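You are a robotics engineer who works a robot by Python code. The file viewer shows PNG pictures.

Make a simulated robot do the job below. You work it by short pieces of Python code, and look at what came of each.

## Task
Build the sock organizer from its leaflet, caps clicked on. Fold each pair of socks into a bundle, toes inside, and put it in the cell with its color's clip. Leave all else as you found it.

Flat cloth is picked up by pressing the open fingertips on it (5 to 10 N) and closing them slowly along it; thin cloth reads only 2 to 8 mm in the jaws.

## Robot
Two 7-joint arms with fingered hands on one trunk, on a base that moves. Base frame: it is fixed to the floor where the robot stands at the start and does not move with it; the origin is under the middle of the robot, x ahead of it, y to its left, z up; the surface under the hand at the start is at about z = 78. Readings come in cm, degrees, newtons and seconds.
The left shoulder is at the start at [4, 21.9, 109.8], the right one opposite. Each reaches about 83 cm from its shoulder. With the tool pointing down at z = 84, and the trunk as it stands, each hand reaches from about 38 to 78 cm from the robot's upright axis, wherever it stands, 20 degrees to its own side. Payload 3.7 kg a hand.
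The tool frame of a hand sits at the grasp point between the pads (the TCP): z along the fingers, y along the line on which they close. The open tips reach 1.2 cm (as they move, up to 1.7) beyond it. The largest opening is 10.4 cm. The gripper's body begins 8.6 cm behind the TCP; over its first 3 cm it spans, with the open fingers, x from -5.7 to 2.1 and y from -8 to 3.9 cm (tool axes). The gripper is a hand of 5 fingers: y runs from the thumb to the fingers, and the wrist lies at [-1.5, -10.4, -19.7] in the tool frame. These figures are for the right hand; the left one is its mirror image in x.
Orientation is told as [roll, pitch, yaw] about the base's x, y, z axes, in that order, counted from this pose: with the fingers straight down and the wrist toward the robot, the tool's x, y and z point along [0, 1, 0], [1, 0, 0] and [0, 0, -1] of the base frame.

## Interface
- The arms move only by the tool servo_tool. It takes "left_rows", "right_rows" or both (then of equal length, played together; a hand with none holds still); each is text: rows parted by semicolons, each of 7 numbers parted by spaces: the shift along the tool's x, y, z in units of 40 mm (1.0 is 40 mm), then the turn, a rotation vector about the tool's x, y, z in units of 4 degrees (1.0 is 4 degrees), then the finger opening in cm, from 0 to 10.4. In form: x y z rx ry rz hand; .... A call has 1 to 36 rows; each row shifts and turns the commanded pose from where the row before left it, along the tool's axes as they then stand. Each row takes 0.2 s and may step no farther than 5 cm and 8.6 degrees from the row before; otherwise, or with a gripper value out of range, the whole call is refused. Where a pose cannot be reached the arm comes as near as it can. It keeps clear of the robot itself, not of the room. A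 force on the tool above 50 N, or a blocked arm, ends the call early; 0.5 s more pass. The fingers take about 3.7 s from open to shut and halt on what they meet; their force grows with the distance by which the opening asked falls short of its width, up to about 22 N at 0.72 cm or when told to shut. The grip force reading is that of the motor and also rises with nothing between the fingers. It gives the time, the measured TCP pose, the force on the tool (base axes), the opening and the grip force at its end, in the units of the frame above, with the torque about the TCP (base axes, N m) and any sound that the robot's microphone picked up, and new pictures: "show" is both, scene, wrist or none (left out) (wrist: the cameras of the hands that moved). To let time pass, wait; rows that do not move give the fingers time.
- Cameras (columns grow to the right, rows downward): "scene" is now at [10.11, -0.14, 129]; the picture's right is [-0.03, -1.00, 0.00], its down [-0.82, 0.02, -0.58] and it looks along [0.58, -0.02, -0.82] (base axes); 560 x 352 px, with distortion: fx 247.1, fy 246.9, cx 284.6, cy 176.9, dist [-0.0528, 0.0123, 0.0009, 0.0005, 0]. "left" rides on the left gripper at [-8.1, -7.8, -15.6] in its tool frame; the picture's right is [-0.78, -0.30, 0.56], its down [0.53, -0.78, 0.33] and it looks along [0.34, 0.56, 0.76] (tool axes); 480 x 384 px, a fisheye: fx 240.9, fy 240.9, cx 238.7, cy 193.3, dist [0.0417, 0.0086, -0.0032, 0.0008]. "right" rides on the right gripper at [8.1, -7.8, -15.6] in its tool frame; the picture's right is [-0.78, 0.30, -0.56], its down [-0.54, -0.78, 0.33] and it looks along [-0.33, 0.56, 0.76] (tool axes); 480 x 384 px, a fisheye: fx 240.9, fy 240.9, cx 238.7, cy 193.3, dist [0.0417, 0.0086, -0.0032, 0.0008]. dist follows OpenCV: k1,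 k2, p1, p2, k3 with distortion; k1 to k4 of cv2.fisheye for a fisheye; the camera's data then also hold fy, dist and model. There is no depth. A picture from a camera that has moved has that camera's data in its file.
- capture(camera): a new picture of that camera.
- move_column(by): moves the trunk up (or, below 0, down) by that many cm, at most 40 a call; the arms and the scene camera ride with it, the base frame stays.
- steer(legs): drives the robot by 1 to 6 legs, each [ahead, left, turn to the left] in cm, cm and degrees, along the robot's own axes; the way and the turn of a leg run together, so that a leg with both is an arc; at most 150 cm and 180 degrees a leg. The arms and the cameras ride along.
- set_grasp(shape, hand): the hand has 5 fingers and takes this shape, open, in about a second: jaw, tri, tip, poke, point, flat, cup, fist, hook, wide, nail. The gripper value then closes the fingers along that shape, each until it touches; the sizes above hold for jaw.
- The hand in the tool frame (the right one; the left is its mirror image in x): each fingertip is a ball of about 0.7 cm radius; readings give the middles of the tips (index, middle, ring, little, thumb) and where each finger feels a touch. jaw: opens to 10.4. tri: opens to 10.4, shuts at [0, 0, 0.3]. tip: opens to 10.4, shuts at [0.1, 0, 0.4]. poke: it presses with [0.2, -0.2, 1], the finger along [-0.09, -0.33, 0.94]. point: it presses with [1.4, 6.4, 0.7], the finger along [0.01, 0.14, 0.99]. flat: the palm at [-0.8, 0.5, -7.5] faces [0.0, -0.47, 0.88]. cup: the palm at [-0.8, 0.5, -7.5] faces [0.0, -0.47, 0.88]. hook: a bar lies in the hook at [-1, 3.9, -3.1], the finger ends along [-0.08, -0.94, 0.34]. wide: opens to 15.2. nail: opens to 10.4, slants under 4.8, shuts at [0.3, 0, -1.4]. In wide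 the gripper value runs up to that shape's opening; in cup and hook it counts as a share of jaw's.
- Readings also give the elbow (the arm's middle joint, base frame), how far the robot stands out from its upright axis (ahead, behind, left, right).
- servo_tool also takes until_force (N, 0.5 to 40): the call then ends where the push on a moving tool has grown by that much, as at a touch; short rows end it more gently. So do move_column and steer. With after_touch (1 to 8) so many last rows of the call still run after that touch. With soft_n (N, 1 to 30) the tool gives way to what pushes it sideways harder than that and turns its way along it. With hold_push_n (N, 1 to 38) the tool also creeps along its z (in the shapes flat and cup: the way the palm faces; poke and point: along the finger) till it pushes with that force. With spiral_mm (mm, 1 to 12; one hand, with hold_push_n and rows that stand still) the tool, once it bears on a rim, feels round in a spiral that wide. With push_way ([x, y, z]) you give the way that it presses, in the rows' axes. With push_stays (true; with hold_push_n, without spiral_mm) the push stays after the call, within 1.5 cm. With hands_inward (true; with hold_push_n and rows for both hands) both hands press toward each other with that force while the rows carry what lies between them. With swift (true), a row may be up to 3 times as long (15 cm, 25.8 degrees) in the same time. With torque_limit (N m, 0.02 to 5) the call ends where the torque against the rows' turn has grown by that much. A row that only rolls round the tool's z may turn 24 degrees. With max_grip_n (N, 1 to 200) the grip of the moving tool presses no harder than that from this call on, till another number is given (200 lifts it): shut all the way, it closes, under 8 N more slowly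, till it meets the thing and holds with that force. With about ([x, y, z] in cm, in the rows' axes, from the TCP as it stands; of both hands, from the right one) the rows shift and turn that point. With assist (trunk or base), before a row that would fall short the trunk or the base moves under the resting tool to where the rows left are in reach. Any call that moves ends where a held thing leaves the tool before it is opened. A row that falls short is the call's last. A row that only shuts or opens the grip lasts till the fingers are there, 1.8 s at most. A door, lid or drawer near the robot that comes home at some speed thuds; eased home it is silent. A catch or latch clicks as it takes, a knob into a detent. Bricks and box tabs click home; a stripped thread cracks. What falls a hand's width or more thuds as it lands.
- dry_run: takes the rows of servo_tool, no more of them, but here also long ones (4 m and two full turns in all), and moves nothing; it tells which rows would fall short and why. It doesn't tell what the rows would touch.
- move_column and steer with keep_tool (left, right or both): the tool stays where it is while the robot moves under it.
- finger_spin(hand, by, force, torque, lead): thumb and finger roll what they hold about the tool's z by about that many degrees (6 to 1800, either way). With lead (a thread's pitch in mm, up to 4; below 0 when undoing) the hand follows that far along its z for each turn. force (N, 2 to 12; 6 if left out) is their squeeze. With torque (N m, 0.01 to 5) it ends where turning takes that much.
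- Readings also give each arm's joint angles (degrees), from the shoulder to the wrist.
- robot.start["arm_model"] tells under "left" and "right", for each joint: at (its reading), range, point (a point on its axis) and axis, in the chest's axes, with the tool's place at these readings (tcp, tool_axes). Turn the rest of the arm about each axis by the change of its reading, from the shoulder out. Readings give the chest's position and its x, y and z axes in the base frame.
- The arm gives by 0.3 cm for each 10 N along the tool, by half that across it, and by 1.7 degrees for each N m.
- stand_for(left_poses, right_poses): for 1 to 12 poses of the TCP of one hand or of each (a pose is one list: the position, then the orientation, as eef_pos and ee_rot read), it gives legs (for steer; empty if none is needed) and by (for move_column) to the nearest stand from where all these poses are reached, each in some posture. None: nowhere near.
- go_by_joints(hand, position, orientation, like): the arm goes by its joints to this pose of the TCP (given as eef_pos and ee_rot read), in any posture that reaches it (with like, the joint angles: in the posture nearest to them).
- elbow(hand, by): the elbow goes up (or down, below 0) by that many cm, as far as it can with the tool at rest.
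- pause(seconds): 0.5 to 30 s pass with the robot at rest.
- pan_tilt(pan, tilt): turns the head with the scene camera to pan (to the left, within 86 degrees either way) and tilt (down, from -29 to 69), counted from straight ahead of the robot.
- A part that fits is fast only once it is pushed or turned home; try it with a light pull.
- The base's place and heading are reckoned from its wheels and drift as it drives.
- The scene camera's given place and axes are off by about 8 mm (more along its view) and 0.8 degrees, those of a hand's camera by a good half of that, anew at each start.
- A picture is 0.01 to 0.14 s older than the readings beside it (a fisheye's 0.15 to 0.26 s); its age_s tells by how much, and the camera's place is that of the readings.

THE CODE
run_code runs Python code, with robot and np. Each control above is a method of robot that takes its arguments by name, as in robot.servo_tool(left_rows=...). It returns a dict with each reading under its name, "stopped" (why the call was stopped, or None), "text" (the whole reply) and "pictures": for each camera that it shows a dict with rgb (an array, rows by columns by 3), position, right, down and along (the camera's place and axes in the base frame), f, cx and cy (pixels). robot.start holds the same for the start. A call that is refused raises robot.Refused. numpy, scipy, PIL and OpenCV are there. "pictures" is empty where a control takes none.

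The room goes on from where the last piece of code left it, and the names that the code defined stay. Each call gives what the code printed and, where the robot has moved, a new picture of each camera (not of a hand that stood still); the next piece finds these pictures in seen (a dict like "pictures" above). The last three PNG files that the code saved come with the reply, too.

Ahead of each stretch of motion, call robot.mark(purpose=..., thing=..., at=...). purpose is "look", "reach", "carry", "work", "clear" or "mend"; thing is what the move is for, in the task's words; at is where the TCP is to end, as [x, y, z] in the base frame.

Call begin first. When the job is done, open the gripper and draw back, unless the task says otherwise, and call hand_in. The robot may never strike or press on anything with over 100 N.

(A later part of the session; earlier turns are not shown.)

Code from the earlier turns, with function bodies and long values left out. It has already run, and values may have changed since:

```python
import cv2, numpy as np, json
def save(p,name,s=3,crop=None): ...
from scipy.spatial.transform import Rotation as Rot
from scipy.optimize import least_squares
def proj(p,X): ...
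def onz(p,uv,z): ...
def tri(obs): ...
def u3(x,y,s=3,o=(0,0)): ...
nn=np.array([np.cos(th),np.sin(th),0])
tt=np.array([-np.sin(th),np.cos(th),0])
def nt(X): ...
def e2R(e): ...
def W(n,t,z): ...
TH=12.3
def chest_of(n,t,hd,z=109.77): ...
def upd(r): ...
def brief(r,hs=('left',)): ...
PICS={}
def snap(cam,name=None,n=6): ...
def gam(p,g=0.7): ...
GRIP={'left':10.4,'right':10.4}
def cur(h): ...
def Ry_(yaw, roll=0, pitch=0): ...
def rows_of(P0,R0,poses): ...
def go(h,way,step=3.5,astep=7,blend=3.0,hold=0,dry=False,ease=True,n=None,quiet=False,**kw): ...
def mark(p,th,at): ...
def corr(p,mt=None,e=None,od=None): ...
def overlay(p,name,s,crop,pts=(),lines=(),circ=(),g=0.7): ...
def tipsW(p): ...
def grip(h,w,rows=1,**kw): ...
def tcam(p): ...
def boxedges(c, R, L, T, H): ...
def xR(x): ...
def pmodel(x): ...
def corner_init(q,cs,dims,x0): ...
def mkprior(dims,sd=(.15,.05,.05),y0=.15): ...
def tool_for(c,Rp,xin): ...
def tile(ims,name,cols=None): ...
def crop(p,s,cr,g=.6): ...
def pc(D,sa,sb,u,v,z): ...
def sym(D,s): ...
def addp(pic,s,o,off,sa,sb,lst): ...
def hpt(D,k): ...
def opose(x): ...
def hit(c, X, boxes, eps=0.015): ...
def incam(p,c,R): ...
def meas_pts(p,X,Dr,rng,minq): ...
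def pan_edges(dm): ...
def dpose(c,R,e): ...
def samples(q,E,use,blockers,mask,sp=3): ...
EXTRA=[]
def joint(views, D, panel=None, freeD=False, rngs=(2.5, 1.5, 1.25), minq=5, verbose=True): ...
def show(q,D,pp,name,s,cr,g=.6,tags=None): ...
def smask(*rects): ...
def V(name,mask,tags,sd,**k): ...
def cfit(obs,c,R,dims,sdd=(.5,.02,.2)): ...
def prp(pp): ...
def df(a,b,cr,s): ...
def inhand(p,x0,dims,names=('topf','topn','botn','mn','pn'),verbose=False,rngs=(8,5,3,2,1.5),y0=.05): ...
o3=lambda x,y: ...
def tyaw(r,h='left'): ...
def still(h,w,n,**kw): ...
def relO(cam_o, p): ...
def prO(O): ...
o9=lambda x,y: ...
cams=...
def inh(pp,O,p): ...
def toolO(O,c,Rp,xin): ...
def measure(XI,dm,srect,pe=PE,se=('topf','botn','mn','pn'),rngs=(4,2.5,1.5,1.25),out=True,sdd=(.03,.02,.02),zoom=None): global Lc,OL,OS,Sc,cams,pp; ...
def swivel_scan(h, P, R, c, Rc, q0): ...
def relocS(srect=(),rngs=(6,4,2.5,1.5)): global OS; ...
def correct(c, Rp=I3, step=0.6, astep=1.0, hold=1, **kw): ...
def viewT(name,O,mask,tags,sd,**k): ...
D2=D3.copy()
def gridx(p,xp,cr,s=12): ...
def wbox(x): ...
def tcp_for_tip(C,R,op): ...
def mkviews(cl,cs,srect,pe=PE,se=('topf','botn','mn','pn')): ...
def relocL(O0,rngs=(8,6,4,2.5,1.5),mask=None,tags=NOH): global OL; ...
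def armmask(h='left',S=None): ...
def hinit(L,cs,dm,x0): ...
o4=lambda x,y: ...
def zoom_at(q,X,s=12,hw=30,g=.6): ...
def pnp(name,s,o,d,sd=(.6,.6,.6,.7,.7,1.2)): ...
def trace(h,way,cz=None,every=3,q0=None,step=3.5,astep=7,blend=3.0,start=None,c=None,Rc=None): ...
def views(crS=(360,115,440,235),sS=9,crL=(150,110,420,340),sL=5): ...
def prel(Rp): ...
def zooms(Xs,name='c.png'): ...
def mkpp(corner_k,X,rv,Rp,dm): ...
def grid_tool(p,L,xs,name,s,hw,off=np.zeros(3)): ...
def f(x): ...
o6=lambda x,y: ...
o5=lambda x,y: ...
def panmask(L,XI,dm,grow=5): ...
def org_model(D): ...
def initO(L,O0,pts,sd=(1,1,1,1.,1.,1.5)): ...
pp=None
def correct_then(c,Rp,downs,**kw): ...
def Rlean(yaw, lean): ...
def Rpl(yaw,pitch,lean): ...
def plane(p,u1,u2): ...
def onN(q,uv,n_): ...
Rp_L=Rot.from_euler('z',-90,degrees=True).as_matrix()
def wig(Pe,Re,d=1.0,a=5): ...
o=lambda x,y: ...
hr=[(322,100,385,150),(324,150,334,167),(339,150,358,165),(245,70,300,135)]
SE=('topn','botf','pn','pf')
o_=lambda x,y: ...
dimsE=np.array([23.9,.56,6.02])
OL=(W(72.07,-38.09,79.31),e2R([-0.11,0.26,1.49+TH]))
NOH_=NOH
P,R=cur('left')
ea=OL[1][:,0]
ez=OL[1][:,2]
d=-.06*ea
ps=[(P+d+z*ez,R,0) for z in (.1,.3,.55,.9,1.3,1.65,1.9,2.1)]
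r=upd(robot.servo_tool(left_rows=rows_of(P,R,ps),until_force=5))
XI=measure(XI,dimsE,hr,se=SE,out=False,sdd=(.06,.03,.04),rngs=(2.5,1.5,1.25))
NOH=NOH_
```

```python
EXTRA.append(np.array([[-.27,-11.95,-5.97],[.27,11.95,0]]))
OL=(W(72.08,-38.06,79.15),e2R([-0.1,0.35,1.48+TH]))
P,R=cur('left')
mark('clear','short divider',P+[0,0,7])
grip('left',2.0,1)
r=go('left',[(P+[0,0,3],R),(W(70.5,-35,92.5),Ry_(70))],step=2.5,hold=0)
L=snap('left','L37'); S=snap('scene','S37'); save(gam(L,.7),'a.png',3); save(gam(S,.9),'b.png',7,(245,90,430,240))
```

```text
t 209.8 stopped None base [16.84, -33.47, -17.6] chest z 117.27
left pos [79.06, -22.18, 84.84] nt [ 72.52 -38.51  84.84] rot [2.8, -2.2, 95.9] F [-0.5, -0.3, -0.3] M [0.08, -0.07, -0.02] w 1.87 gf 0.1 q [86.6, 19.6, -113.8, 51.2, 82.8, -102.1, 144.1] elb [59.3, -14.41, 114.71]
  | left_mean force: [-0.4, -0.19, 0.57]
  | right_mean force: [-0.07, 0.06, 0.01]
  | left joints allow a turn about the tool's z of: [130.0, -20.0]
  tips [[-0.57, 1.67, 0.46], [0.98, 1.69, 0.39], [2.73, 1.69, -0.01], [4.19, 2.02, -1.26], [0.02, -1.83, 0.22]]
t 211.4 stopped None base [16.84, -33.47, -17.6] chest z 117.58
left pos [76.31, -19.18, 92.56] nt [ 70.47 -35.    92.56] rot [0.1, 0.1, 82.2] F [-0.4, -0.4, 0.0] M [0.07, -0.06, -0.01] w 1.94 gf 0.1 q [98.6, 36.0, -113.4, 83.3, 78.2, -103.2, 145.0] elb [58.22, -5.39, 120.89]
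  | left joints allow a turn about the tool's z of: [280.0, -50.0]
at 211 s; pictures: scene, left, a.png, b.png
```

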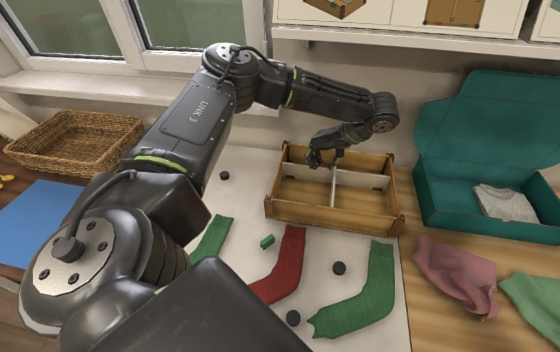

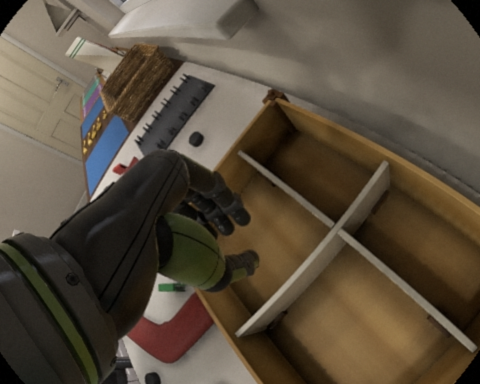

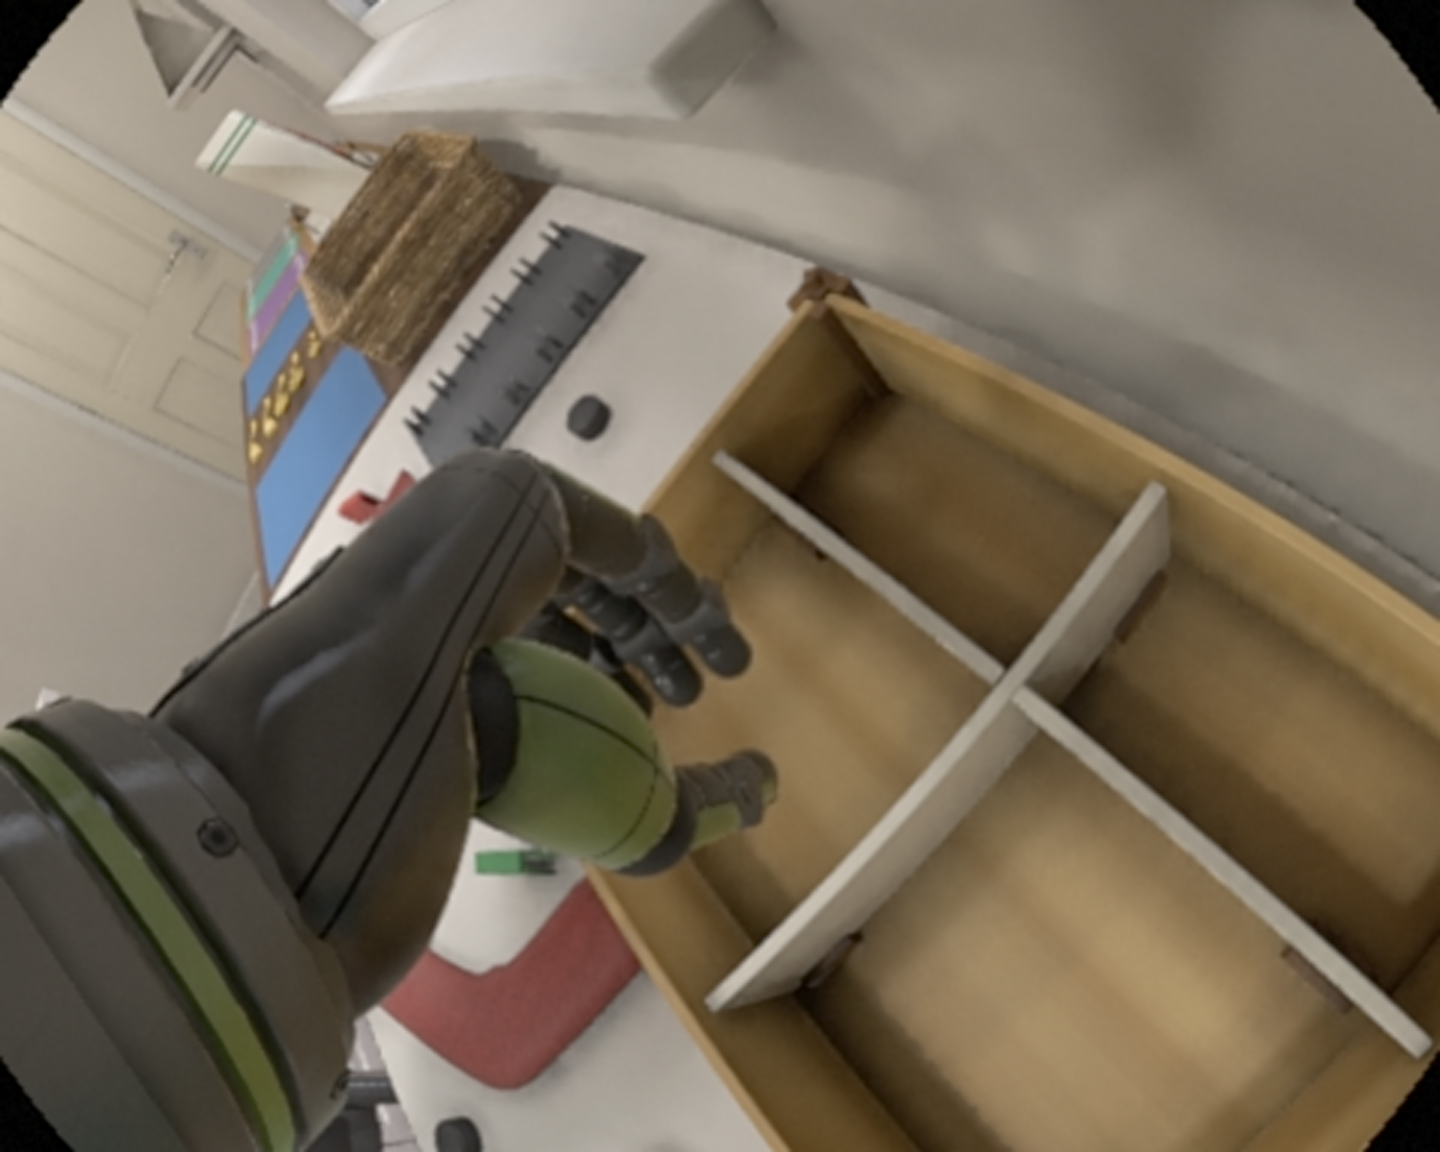

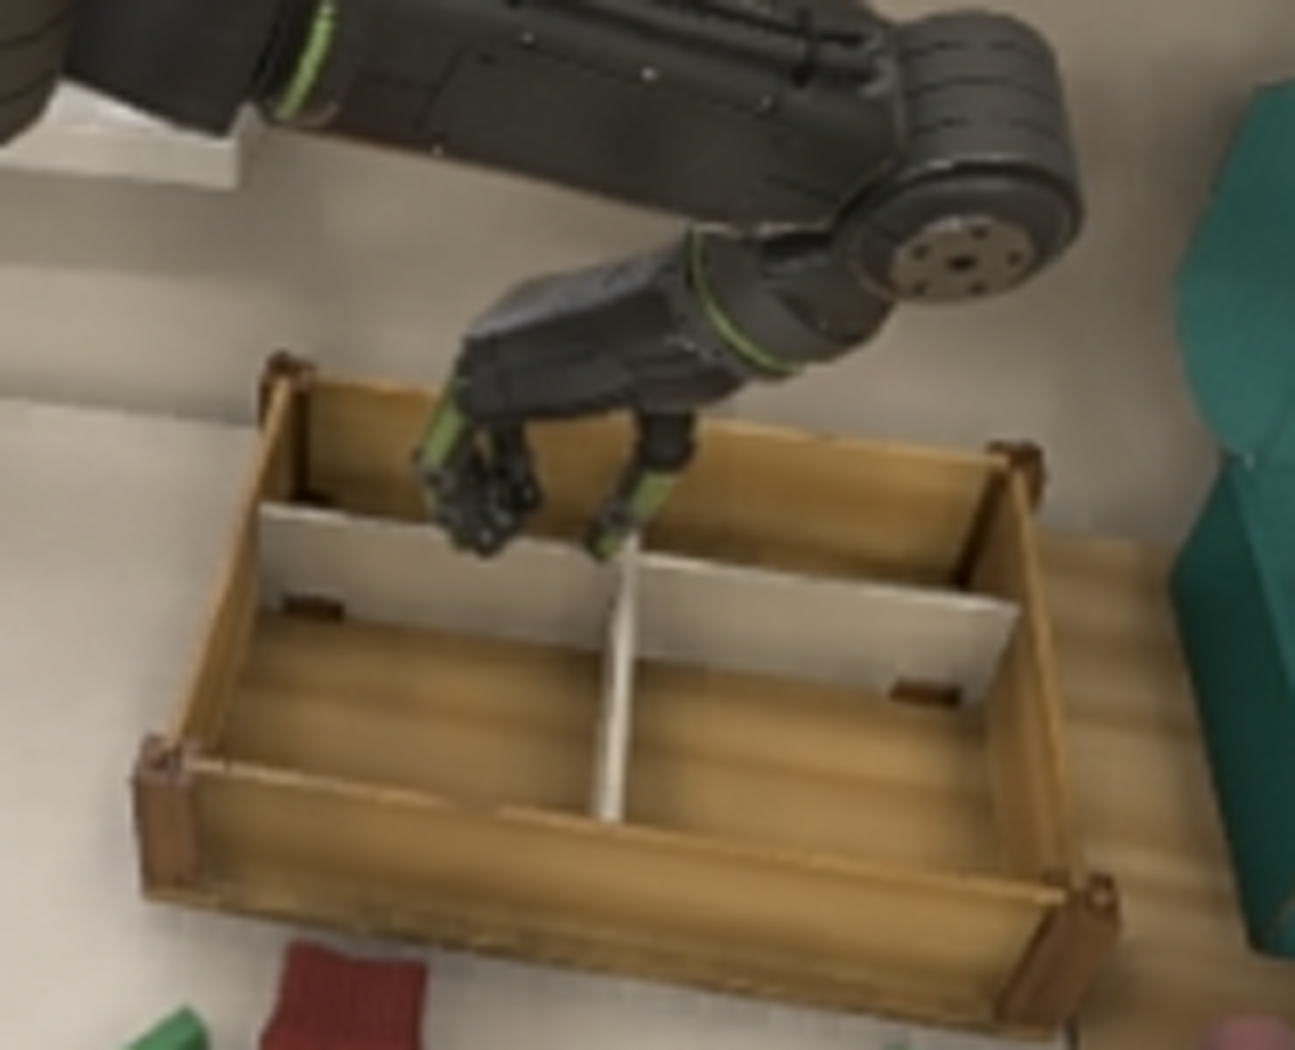

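```python
L=PICS['L37']; S=PICS['S37']
O9=initO(L,OL,[((18.39,13.56,-7.17),u3(824,266)),((0,3.68,-5.97),u3(1012,684)),((0,-11.95,-5.97),u3(712,1003)),((0,11.95,-5.97),u3(1159,486)),((16.8,3.68,-5.97),u3(718,458)),((-16.8,3.68,-5.97),u3(1426,1047))]); prO(O9)
cL=incam(corr(L),*O9); _,cS=relocS(srect=[(245,70,400,172)])
s7=lambda x,y:u3(x,y,7,(245,90))
for a,b in [((686,120),(237,190)),((648,68),(235,140))]:
    X,e=tri([(cL,u3(*a)),(cS,s7(*b))]); print('sill org',X.round(1),e,'told',nt(OL[0]+OL[1]@X).round(1))
print('cap4 org',tri([(cL,u3(588,417)),(cS,np.array([224.5,175]))]))
# cylinder model and fit
def cyl_edges(c,R,r,h,cam,nseg=16):
    # c: middle of the bottom face, R[:,2] points down
    up=-R[:,2]; v=cam-c; v=v-up*(v@up); d=np.linalg.norm(v); u=v/d; w=np.cross(up,u); al=np.arccos(r/d); E={}
    C=lambda a,z:c+up*z+r*(np.cos(a)*u+np.sin(a)*w)
    for nm,a0,a1,z in(('top',al,2*np.pi-al,h),('bot',-al,al,0)):
        A=np.linspace(a0,a1,nseg+1)
        E[nm]=np.array([C(a,z) for a in A])
    E['s1']=np.array([C(al,z) for z in np.linspace(0,h,6)]); E['s2']=np.array([C(-al,z) for z in np.linspace(0,h,6)])
    return E
def cyl_pts(c,R,r,h,cam):
    E=cyl_edges(c,R,r,h,cam); X=np.concatenate([(e[1:]+e[:-1])/2 for e in E.values()]); T=np.concatenate([e[1:]-e[:-1] for e in E.values()])
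    up=-R[:,2]; rad=X-c-np.outer((X-c)@up,up); X=X+rad*(r/np.linalg.norm(rad,axis=1)-1)[:,None]
    return X,T
```

```text
initO [ 0.09  0.12 -0.07  0.15 -0.09  0.64] [-1.5  0.5 -0.1 -0.  -0.3  0.1  0.7  0.1  1.2 -0.6 -0.1 -0.1]
org [ 72.2  -37.97  79.22] [-0.2   0.5   0.84]
v0o n54 rms0.21
view shifts [[-0.01, 0.01, 0.0, -0.0, -0.01, 0.04]]
org [ 72.8  -38.05  78.52] [0.08 0.37 1.59]
sill org [ 19.7  13.5 -16.5] [array([0.2, 0.8]), array([-0. , -0.3])] told [ 85.1 -17.9  95.5]
sill org [ 19.8  13.7 -19. ] [array([0.5, 1.7]), array([-0. , -0.7])] told [ 85.3 -17.9  98.1]
cap4 org (array([36.05,  0.39,  0.05]), [array([0.3, 0.7]), array([-0.2, -0.4])])
at 211 s; pictures: none, as the robot has not moved
```

```python
def hand_pts():
    P=[]
    poly=np.array([(3.9,-6.5),(4.0,-9),(1.5,-12),(-6,-19),(-10,-15),(-3,-9),(1,-6.8),(3.9,-6.5)])
    for a,b in zip(poly[:-1],poly[1:]):
        for s in np.linspace(0,1,8):
            y,z=a+(b-a)*s
            for x in np.linspace(-2.1,5.7,9): P.append((x,y,z))
    for s in np.linspace(0,1,8):
        y,z=np.array([4.3,-7.2])*(1-s)+np.array([6.0,-2.8])*s
        for x in np.linspace(-1.5,5.2,8): P.append((x,y,z))
    for s in np.linspace(0,1,8):
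        y,z=np.array([-6,-11])*(1-s)+np.array([-3,0])*s
        for x in(-2.4*(1-s)-.8*s,.8): P.append((x,y,z))
    P+= [(-8.1+dx,-7.8+dy,-15.6+dz) for dx in(-2,2) for dy in(-2,2) for dz in(-2,2)]
    return np.array(P)
HP=hand_pts()
def sill_clear(R,dz):
    X=HP@R.T; X=np.c_[X@nn,X@tt,X[:,2]+dz]   # relative to seated TCP
    d=np.c_[np.maximum(.8-X[:,0],0),np.maximum(2.2-X[:,1],0),np.maximum(np.maximum(7.9-X[:,2],X[:,2]-10.4),0)]
    return np.linalg.norm(d,axis=1).min()
c,Rc=chest_of(9.33,-36.28,-30,117.5)
for yaw in (90,75,60,45,0,-30,-90):
    row=[]
    for lean in (0,15,20,25,-20,-30,-40):
        R=Rpl(yaw,0,lean); cl=min(sill_clear(R,z) for z in (0,.6,1.2))
        if cl>.3:
            q0=[95,40,-110,70,80,-100,130] if yaw>30 else [55,70,-50,80,60,-60,40]
            row.append((lean,round(cl,1),swivel_scan('left',W(85.1,-20.3,87.3),R,c,Rc,q0)))
    print(yaw); [print('   ',r_) for r_ in row]
```

```text
90
    (15, np.float64(0.5), ([87, 41, -112, 50, 67, -86, 141], np.float64(29.2), np.float64(0.0)))
    (20, np.float64(1.0), ([83, 45, -103, 57, 57, -88, 146], np.float64(25.8), np.float64(0.0)))
    (25, np.float64(1.6), ([73, 47, -87, 63, 43, -92, 148], np.float64(23.3), np.float64(0.0)))
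75
    (25, np.float64(0.6), ([71, 55, -85, 73, 39, -84, 140], np.float64(31.2), np.float64(0.0)))
60
45
0
    (-40, np.float64(0.8), ([80, 46, -101, 63, 37, -77, 50], np.float64(38.0), np.float64(0.0)))
-30
    (-30, np.float64(1.1), ([66, 63, -79, 79, 38, -53, 25], np.float64(61.9), np.float64(0.0)))
    (-40, np.float64(2.6), ([67, 61, -83, 82, 26, -59, 30], np.float64(56.4), np.float64(0.0)))
-90
    (-40, np.float64(1.8), ([28, 60, -21, 69, 93, -46, -95], np.float64(67.0), np.float64(0.0)))
at 211 s; pictures: none, as the robot has not moved
```

```python
mark('reach','cap',W(72.3,-2,79))
r=upd(robot.set_grasp(shape='tri',hand='left')); GRIP['left']=10.4; brief(r); print(r['left_fingertips'])
L=snap('left','L38'); save(gam(L,.7),'a.png',2)
# cap size from earlier close pictures (each with its own position, table height 78.0)
def fit_cyl(q,c0,R,r0,h0,free=('x','y','r','h'),mask=None,rngs=(4,2,1.5),minq=4,sd=None):
    idx=[('x','y','z','r','h','rx','ry').index(k) for k in free]; x=np.zeros(7)
    sd=np.array([.5,.5,.5,.2,.2,5,5]) if sd is None else np.array(sd,float)
    def un(x): return c0+R@x[:3],R@Rot.from_rotvec(np.radians([x[5],x[6],0])).as_matrix(),r0+x[3],h0+x[4]
    for rng in rngs:
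        X,T=cyl_pts(*un(x),q['position']); ok,u,nr,g=meas_pts(q,X,T/np.linalg.norm(T,axis=1)[:,None],rng,minq)
        if mask is not None:
            uv=np.round(proj(q,X)).astype(int); ok&=~mask[np.clip(uv[:,1],0,mask.shape[0]-1),np.clip(uv[:,0],0,mask.shape[1]-1)]
        def res(y):
            xx=np.zeros(7); xx[idx]=y; X,_=cyl_pts(*un(xx),q['position']); return np.r_[((proj(q,X)-u)*nr).sum(1)[ok]/.3,y/sd[idx]]
        s=least_squares(res,x[idx],loss='cauchy',f_scale=1.5); x[idx]=s.x
    print('cyl n',ok.sum(),'rms %.2f'%(.3*np.sqrt(np.median(s.fun[:ok.sum()]**2))*1.48),end=' ')
    return un(x)
RD=Ry_(0)
for nm,uv in [('L20',u3(981,476,5,(230,80))),('L28',u3(1219,545,4,(140,60))),('L35',np.array([408,210.5]))]:
    q=corr(PICS[nm]); c0=onz(q,uv,78.85)-[0,0,.85]
    c,R,r_,h_=fit_cyl(q,c0,RD,1.6,1.7); print(nm,nt(c).round(2),round(r_,2),round(h_,2))
```

```text
t 212.3 stopped None base [16.84, -33.47, -17.6] chest z 117.58
left pos [76.31, -19.17, 92.55] nt [ 70.47 -34.99  92.55] rot [0.2, 0.1, 82.4] F [-0.3, -0.4, 0.2] M [0.06, -0.05, -0.01] w 10.19 gf 0.1 q [98.6, 36.0, -113.4, 83.1, 78.3, -103.3, 145.0] elb [58.21, -5.41, 120.81]
[[-0.92, 5.89, 0.29], [0.84, 5.73, 0.48], [2.55, -0.7, -5.11], [3.61, -0.94, -5.67], [0.01, -5.77, 0.17]]
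cyl n 42 rms 0.11 L20 [72.23 -1.95 78.  ] 1.54 1.38
cyl n 42 rms 0.13 L28 [72.29 -1.9  78.  ] 1.55 1.34
cyl n 42 rms 0.19 L35 [72.18 -1.73 78.  ] 1.55 1.34
at 212 s; pictures: scene, left, a.png
```

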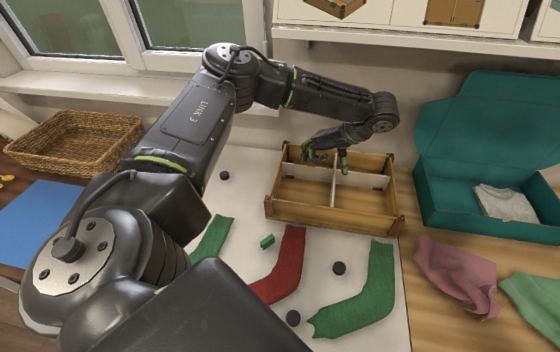

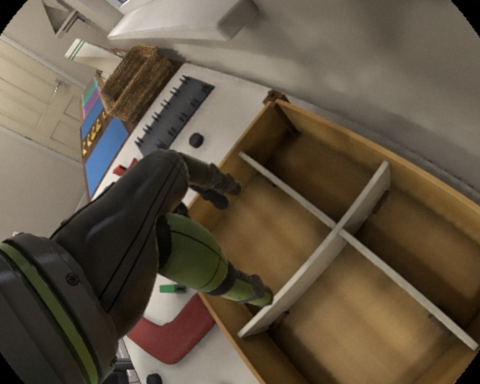

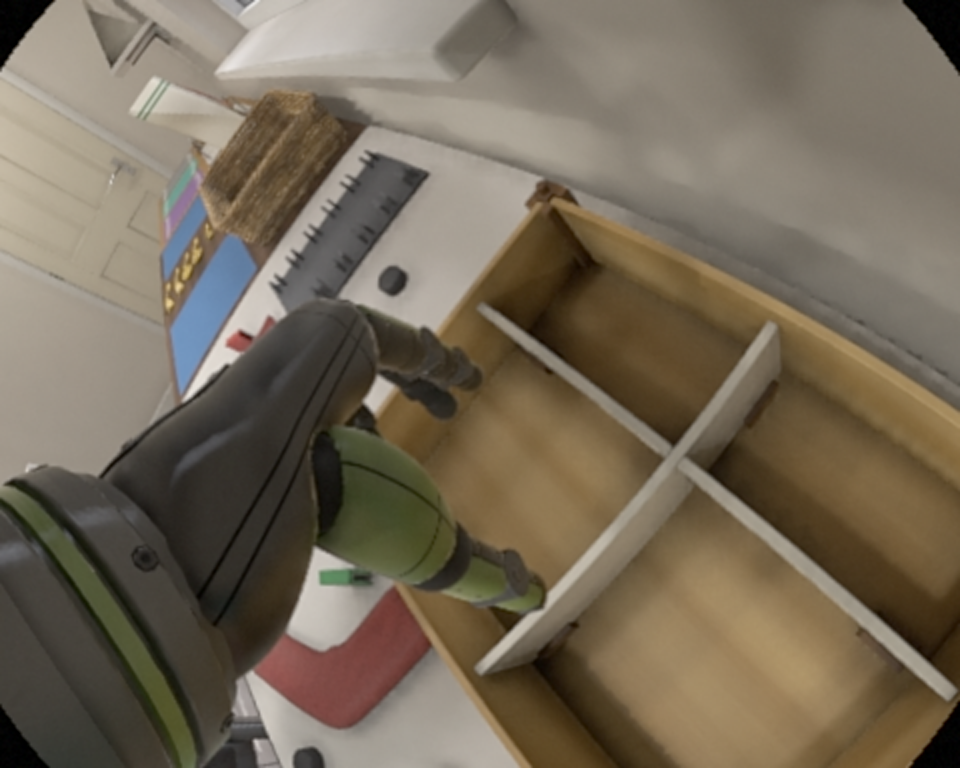

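```python
Rc_=Rpl(85,0,12)
way=[(W(71,-16,92.5),Rpl(80,0,8)),(W(72,-3.5,87),Rc_),(W(72.1,-1.9,83),Rc_,5.0)]
RB=Rpl(100,0,12)
print([sill_clear(RB,z) for z in (0,.6,1.2,2)])
chk=way+[(W(72.1,-1.9,79),Rc_),(W(73,-5,90),Rc_),(W(80,-20.3,89),RB),(W(85.1,-20.3,88.5),RB),(W(85.1,-20.3,86.5),RB)]
trace('left',chk); go('left',chk,dry=True);
```

```text
[np.float64(1.0136666818657294), np.float64(0.623719070934115), np.float64(0.5325599548542153), np.float64(0.5325599548542153)]
0 [ 71. -34.  93.] [  99   38 -114   84   78 -103  145] err 0.00 mg 12
3 [ 71. -24.  93.] [ 102   54 -117   96   72 -101  148] err 0.01 mg 14
6 [ 71. -14.  92.] [ 104   70 -120  102   63  -98  146] err 0.01 mg 17
9 [72. -5. 87.] [ 101   80 -124   98   55  -87  144] err 0.01 mg 23
12 [72. -2. 81.] [  92   77 -128   90   54  -75  148] err 0.00 mg 19
15 [73. -6. 89.] [ 102   78 -122   96   57  -89  143] err 0.01 mg 25
18 [ 77. -14.  89.] [  97   58 -118   79   68  -94  152] err 0.02 mg 20
21 [ 83. -20.  88.] [  89   37 -115   46   75  -92  144] err 0.06 mg 23
23 [ 85. -20.  86.] [  84   32 -114   32   76  -89  138] err 0.01 mg 26
24 every row is in reach
left fingertips at the last pose, as now bent (base frame): [[86.2, 4.0, 86.4], [84.6, 3.3, 86.0], [84.5, -3.7, 91.0], [83.5, -4.4, 91.4], [89.8, -7.2, 86.4]]
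at 212 s; pictures: scene
```

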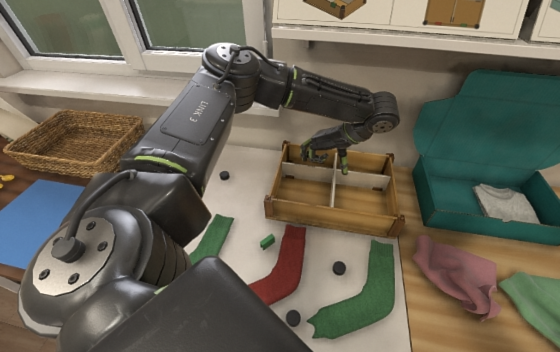

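```python
Rc_=Rpl(88,0,14)
way=[(W(71,-16,92.5),Rpl(80,0,8)),(W(72,-3.5,87),Rc_),(W(72.0,-1.9,82.5),Rc_,5.0)]
r=go('left',way,hold=1); print(r['left_fingertips'])
L=snap('left','L39'); S=snap('scene','S39')
overlay(corr(L),'a.png',5,(140,100,400,340),pts=list(tipsW(L))+[W(72.2,-1.9,78.7)]); save(gam(S,.9),'b.png',8,(170,110,290,210))
```

```text
t 216.4 stopped None base [16.84, -33.47, -17.6] chest z 117.28
left pos [70.84, 13.39, 82.5] nt [72.07 -2.01 82.5 ] rot [-14.1, 0.1, 99.9] F [-0.7, -0.3, -0.2] M [0.07, -0.09, -0.01] w 4.97 gf 0.1 q [92.1, 80.0, -122.8, 94.0, 52.1, -79.8, 149.8] elb [43.9, 13.6, 116.48]
  | left joints allow a turn about the tool's z of: [360.0, -50.0]
[[-0.92, 3.22, 0.37], [0.96, 3.16, 0.42], [2.55, -0.73, -5.45], [3.55, -0.78, -6.26], [-0.01, -3.25, 0.34]]
at 216 s; pictures: scene, left, a.png, b.png
```

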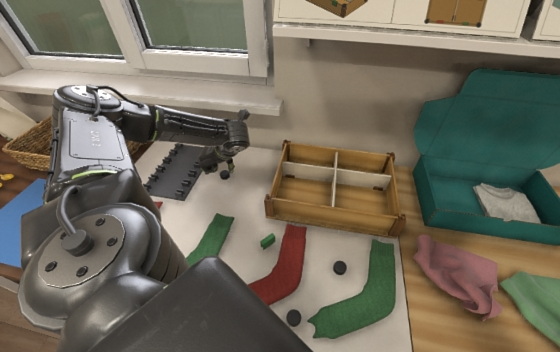

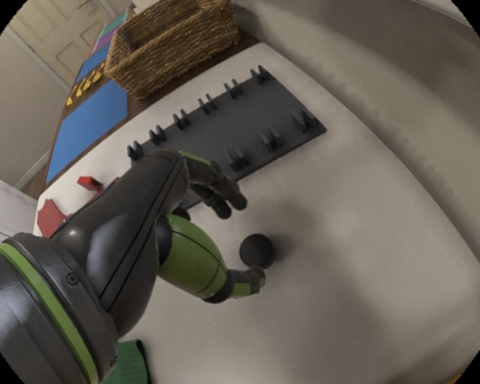

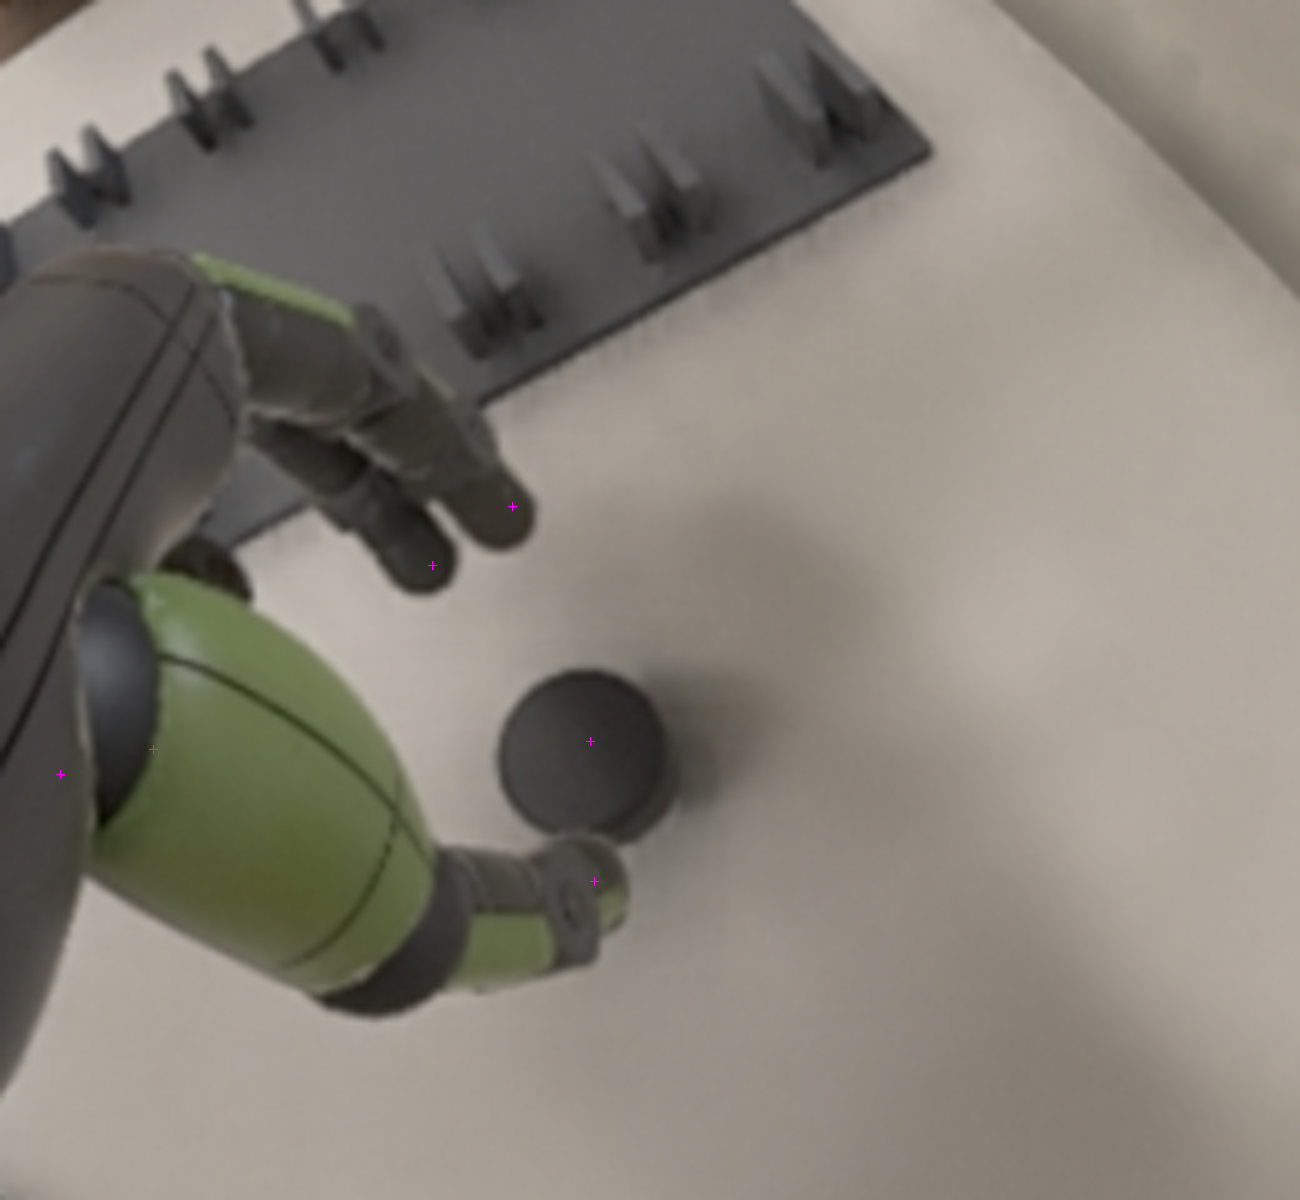

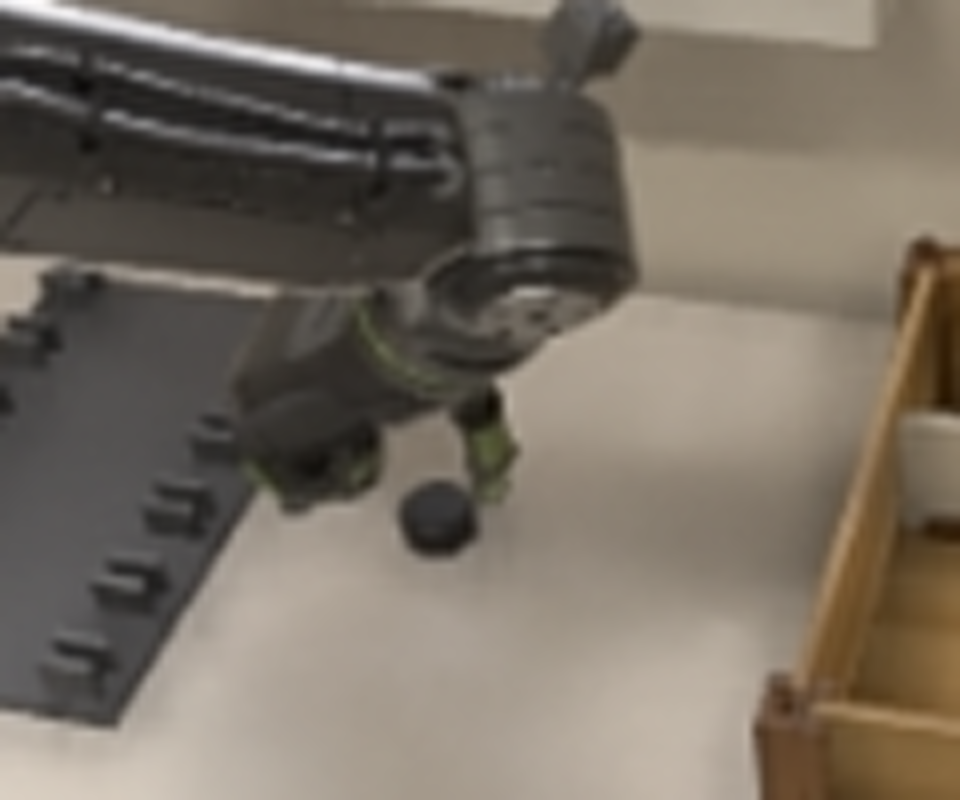

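```python
L=PICS['L39']; q=corr(L)
def polymask(pts,s,o):
    m=np.zeros((384,480),np.uint8); cv2.fillPoly(m,[np.round(np.array([u3(x,y,s,o) for x,y in pts])).astype(np.int32)],1); return m>0
m=polymask([(500,840),(560,820),(640,830),(640,960),(500,960)],5,(140,100))
c0=onz(q,u3(588,760,5,(140,100)),78.7)-[0,0,.7]
c,R,r_,h_=fit_cyl(q,c0,RD,1.55,1.35,free=('x','y','z'),mask=m,sd=[.5,.5,.4,.2,.2,5,5]); print(nt(c))
tipc=np.array([0,0,.38]); tgt=c+[0,0,.9]-Rc_@tipc; print(nt(tgt))
r=go('left',[(tgt+[0,0,1.8],Rc_),(tgt-[0,0,.8],Rc_)],step=.9,blend=.3,until_force=2.5)
```

```text
cyl n 29 rms 0.15 [72.12 -2.39 78.44]
[72.03 -2.39 79.71]
t 218.4 stopped stopped in row 7 (left hand): the force on the tool changed by as much as was asked; the commanded pose now lies on the row's line, as far along as the tool got base [16.84, -33.47, -17.6] chest z 117.12
left pos [70.96, 13.07, 79.79] nt [72.12 -2.35 79.79] rot [-14.0, 0.1, 100.4] F [0.1, -0.3, 0.1] M [0.08, -0.02, 0.01] w 4.93 gf 0.1 q [85.4, 77.1, -120.3, 91.0, 52.0, -77.1, 152.7] elb [45.1, 12.8, 115.51]
  | left_touch: [-, [1.33, 3.1, 1.18], -, -, -]
  | left joints allow a turn about the tool's z of: [360.0, -50.0]
  | stopped in row 7 (left hand): the force on the tool changed by as much as was asked; the commanded pose now lies on the row's line, as far along as the tool got
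at 218 s; pictures: scene, left
```

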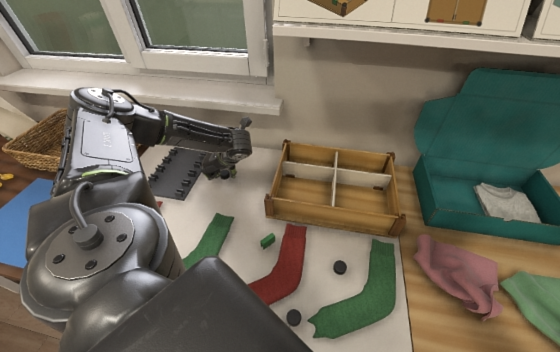

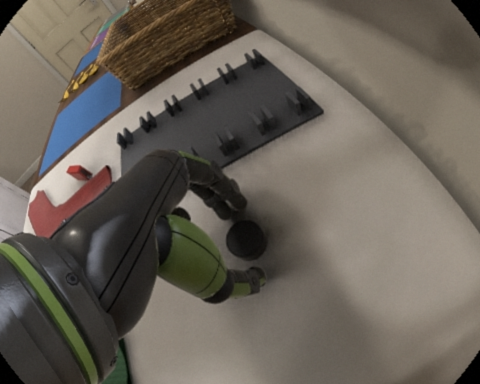

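```python
L=snap('left','L40'); q=corr(L)
c0=onz(q,np.array([245.5,239.5]),79.05)-[0,0,.72]
m=np.zeros((384,480),bool); m[:222,:248]=True
c,R,r_,h_=fit_cyl(q,c0,RD,1.55,1.35,free=('x','y','r','h'),mask=m); print(nt(c),r_,h_)
print('cap in tool',L['R'].T@(c+[0,0,.75]-L['tcp']))
E=cyl_edges(c,R,r_,h_,q['position']); overlay(q,'a.png',10,(200,180,300,300),pts=list(tipsW(L)),lines=[(a,b) for e in E.values() for a,b in zip(e[:-1],e[1:])],g=.55);
```

```text
cyl n 36 rms 0.21 [72.18 -2.38 78.33] 1.5235650061751296 1.5579589674681829
cap in tool [ 0.11 -0.03  0.7 ]
at 218 s; pictures: a.png
```

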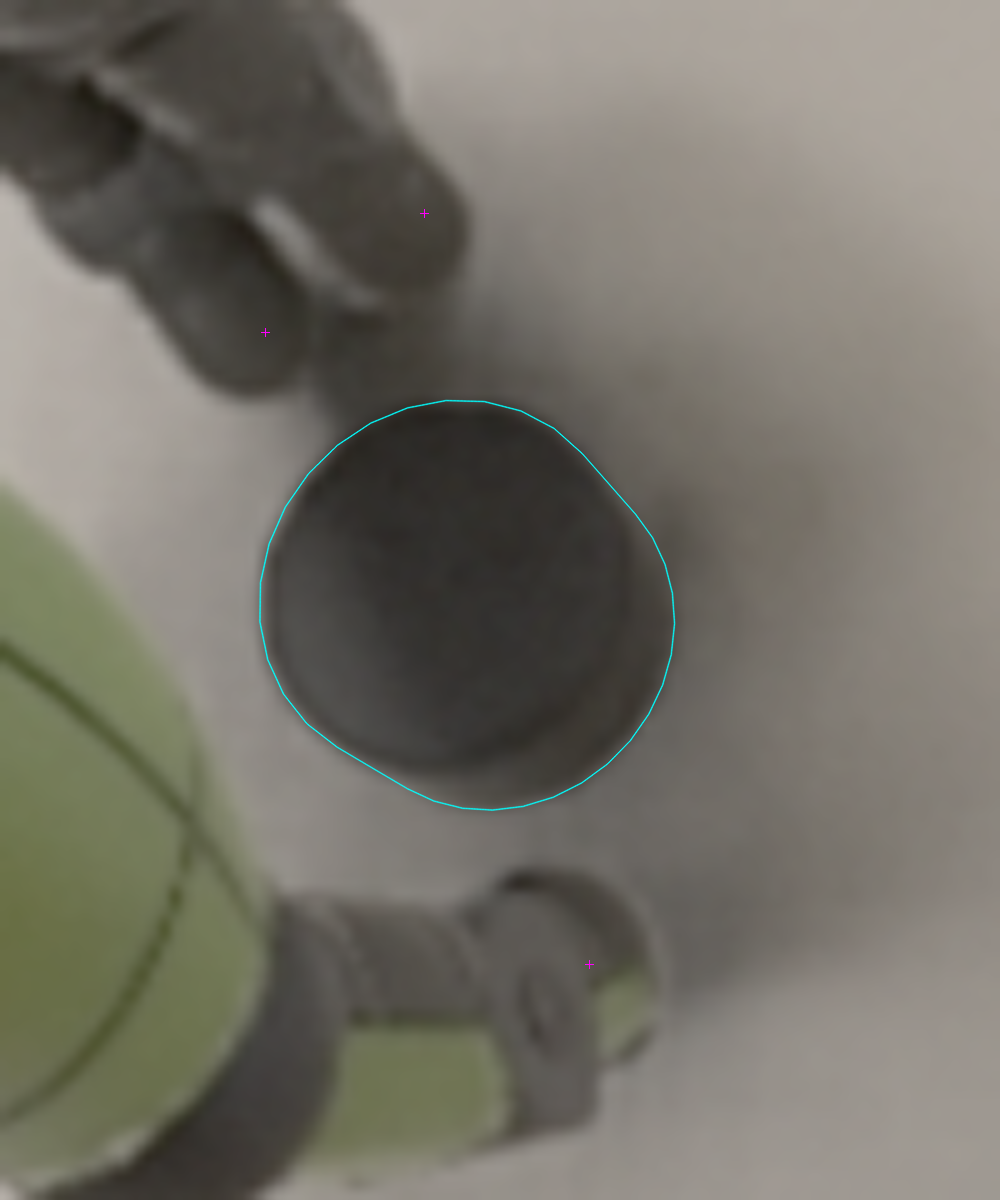

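```python
P,R=cur('left'); Rc2=Rpl(88,0,11); mt=np.array([.96,0,.42])
P2=P+R@mt-Rc2@mt-[0,0,.08]
ps=[(P2,Rc2,4.2),(P2,Rc2,0),(P2,Rc2,0),(P2,Rc2,0),(P2,Rc2,0),(P2,Rc2,0)]
r=upd(robot.servo_tool(left_rows=rows_of(P,R,ps),max_grip_n=14)); GRIP['left']=0; brief(r); print(r['left_fingertips'])
L=snap('left','L41'); save(gam(L,.55),'a.png',10,(200,180,300,300))
```

```text
t 220.3 stopped None base [16.84, -33.47, -17.6] chest z 117.12
left pos [70.98, 13.1, 79.65] nt [72.14 -2.32 79.65] rot [-11.3, -0.2, 100.4] F [-0.9, 0.0, 0.6] M [0.06, -0.1, -0.04] w 2.92 gf 10.2 q [85.4, 75.9, -120.0, 88.7, 54.7, -77.8, 149.5] elb [45.7, 12.39, 115.41]
  | left_mean force: [-0.89, -0.17, 0.59]
  | left_touch: [[-0.76, 1.71, 0.23], [0.57, 1.6, 0.33], -, -, [-0.12, -1.36, 0.21]]
  | right_mean force: [0.03, 0.0, 0.07]
  | left joints allow a turn about the tool's z of: [360.0, -60.0]
[[-0.87, 2.18, 0.37], [0.78, 2.07, 0.36], [2.51, -0.52, -6.47], [3.7, -0.66, -7.0], [-0.02, -1.77, 0.17]]
at 220 s; pictures: scene, left, a.png
```

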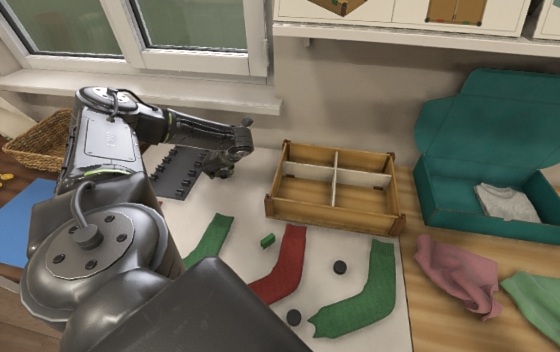

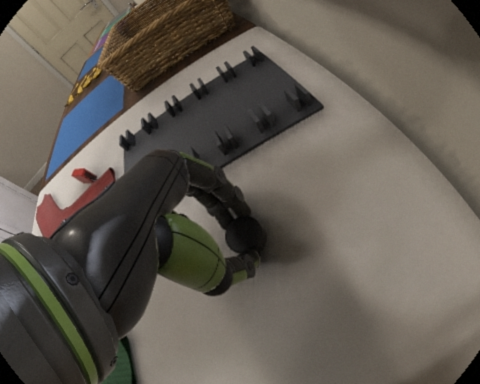

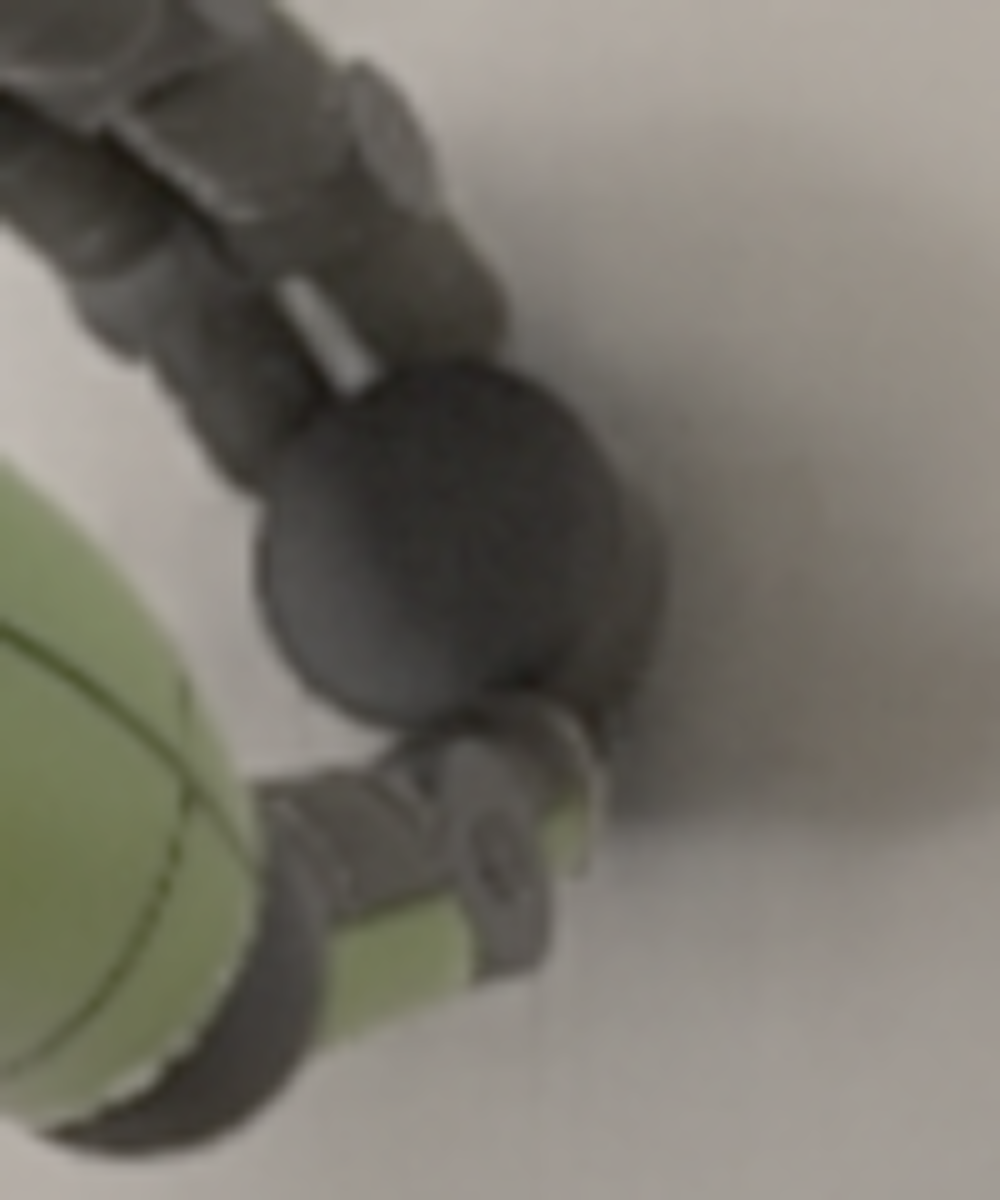

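```python
RB=Rpl(103,0,12)
print([round(sill_clear(RB,z),2) for z in (0,.6,1.2,2)])
mark('carry','cap',W(85,-20.3,87.7))
way=[(W(72.2,-2.6,84),Rc2),(W(74,-9,90.3),Rpl(93,0,11)),(W(81,-20.2,89.6),RB)]
r=go('left',way,step=3,hold=1); print(r['left_fingertips'])
L=snap('left','L42'); S=snap('scene','S42'); save(gam(L,.6),'a.png',3); save(gam(S,.8),'b.png',9,(240,70,380,190))
```

```text
[np.float64(1.1), np.float64(0.7), np.float64(0.63), np.float64(0.63)]
t 223.1 stopped None base [16.84, -33.47, -17.6] chest z 117.06
left pos [83.49, -2.58, 89.55] nt [ 81.02 -20.31  89.55] rot [-11.8, 0.0, 115.3] F [-0.7, 0.1, -0.4] M [0.02, -0.08, -0.04] w 2.59 gf 9.3 q [89.6, 42.8, -108.2, 56.6, 71.1, -100.1, 150.8] elb [57.2, -1.9, 116.29]
  | left_touch: [[-0.67, 1.7, 0.36], [0.48, 1.51, 0.38], -, -, [-0.18, -1.25, 0.2]]
  | left joints allow a turn about the tool's z of: [130.0, -30.0]
[[-0.83, 2.14, 0.42], [0.78, 1.93, 0.42], [2.49, -0.43, -6.57], [3.68, -0.52, -7.05], [-0.07, -1.91, 0.33]]
at 223 s; pictures: scene, left, a.png, b.png
```

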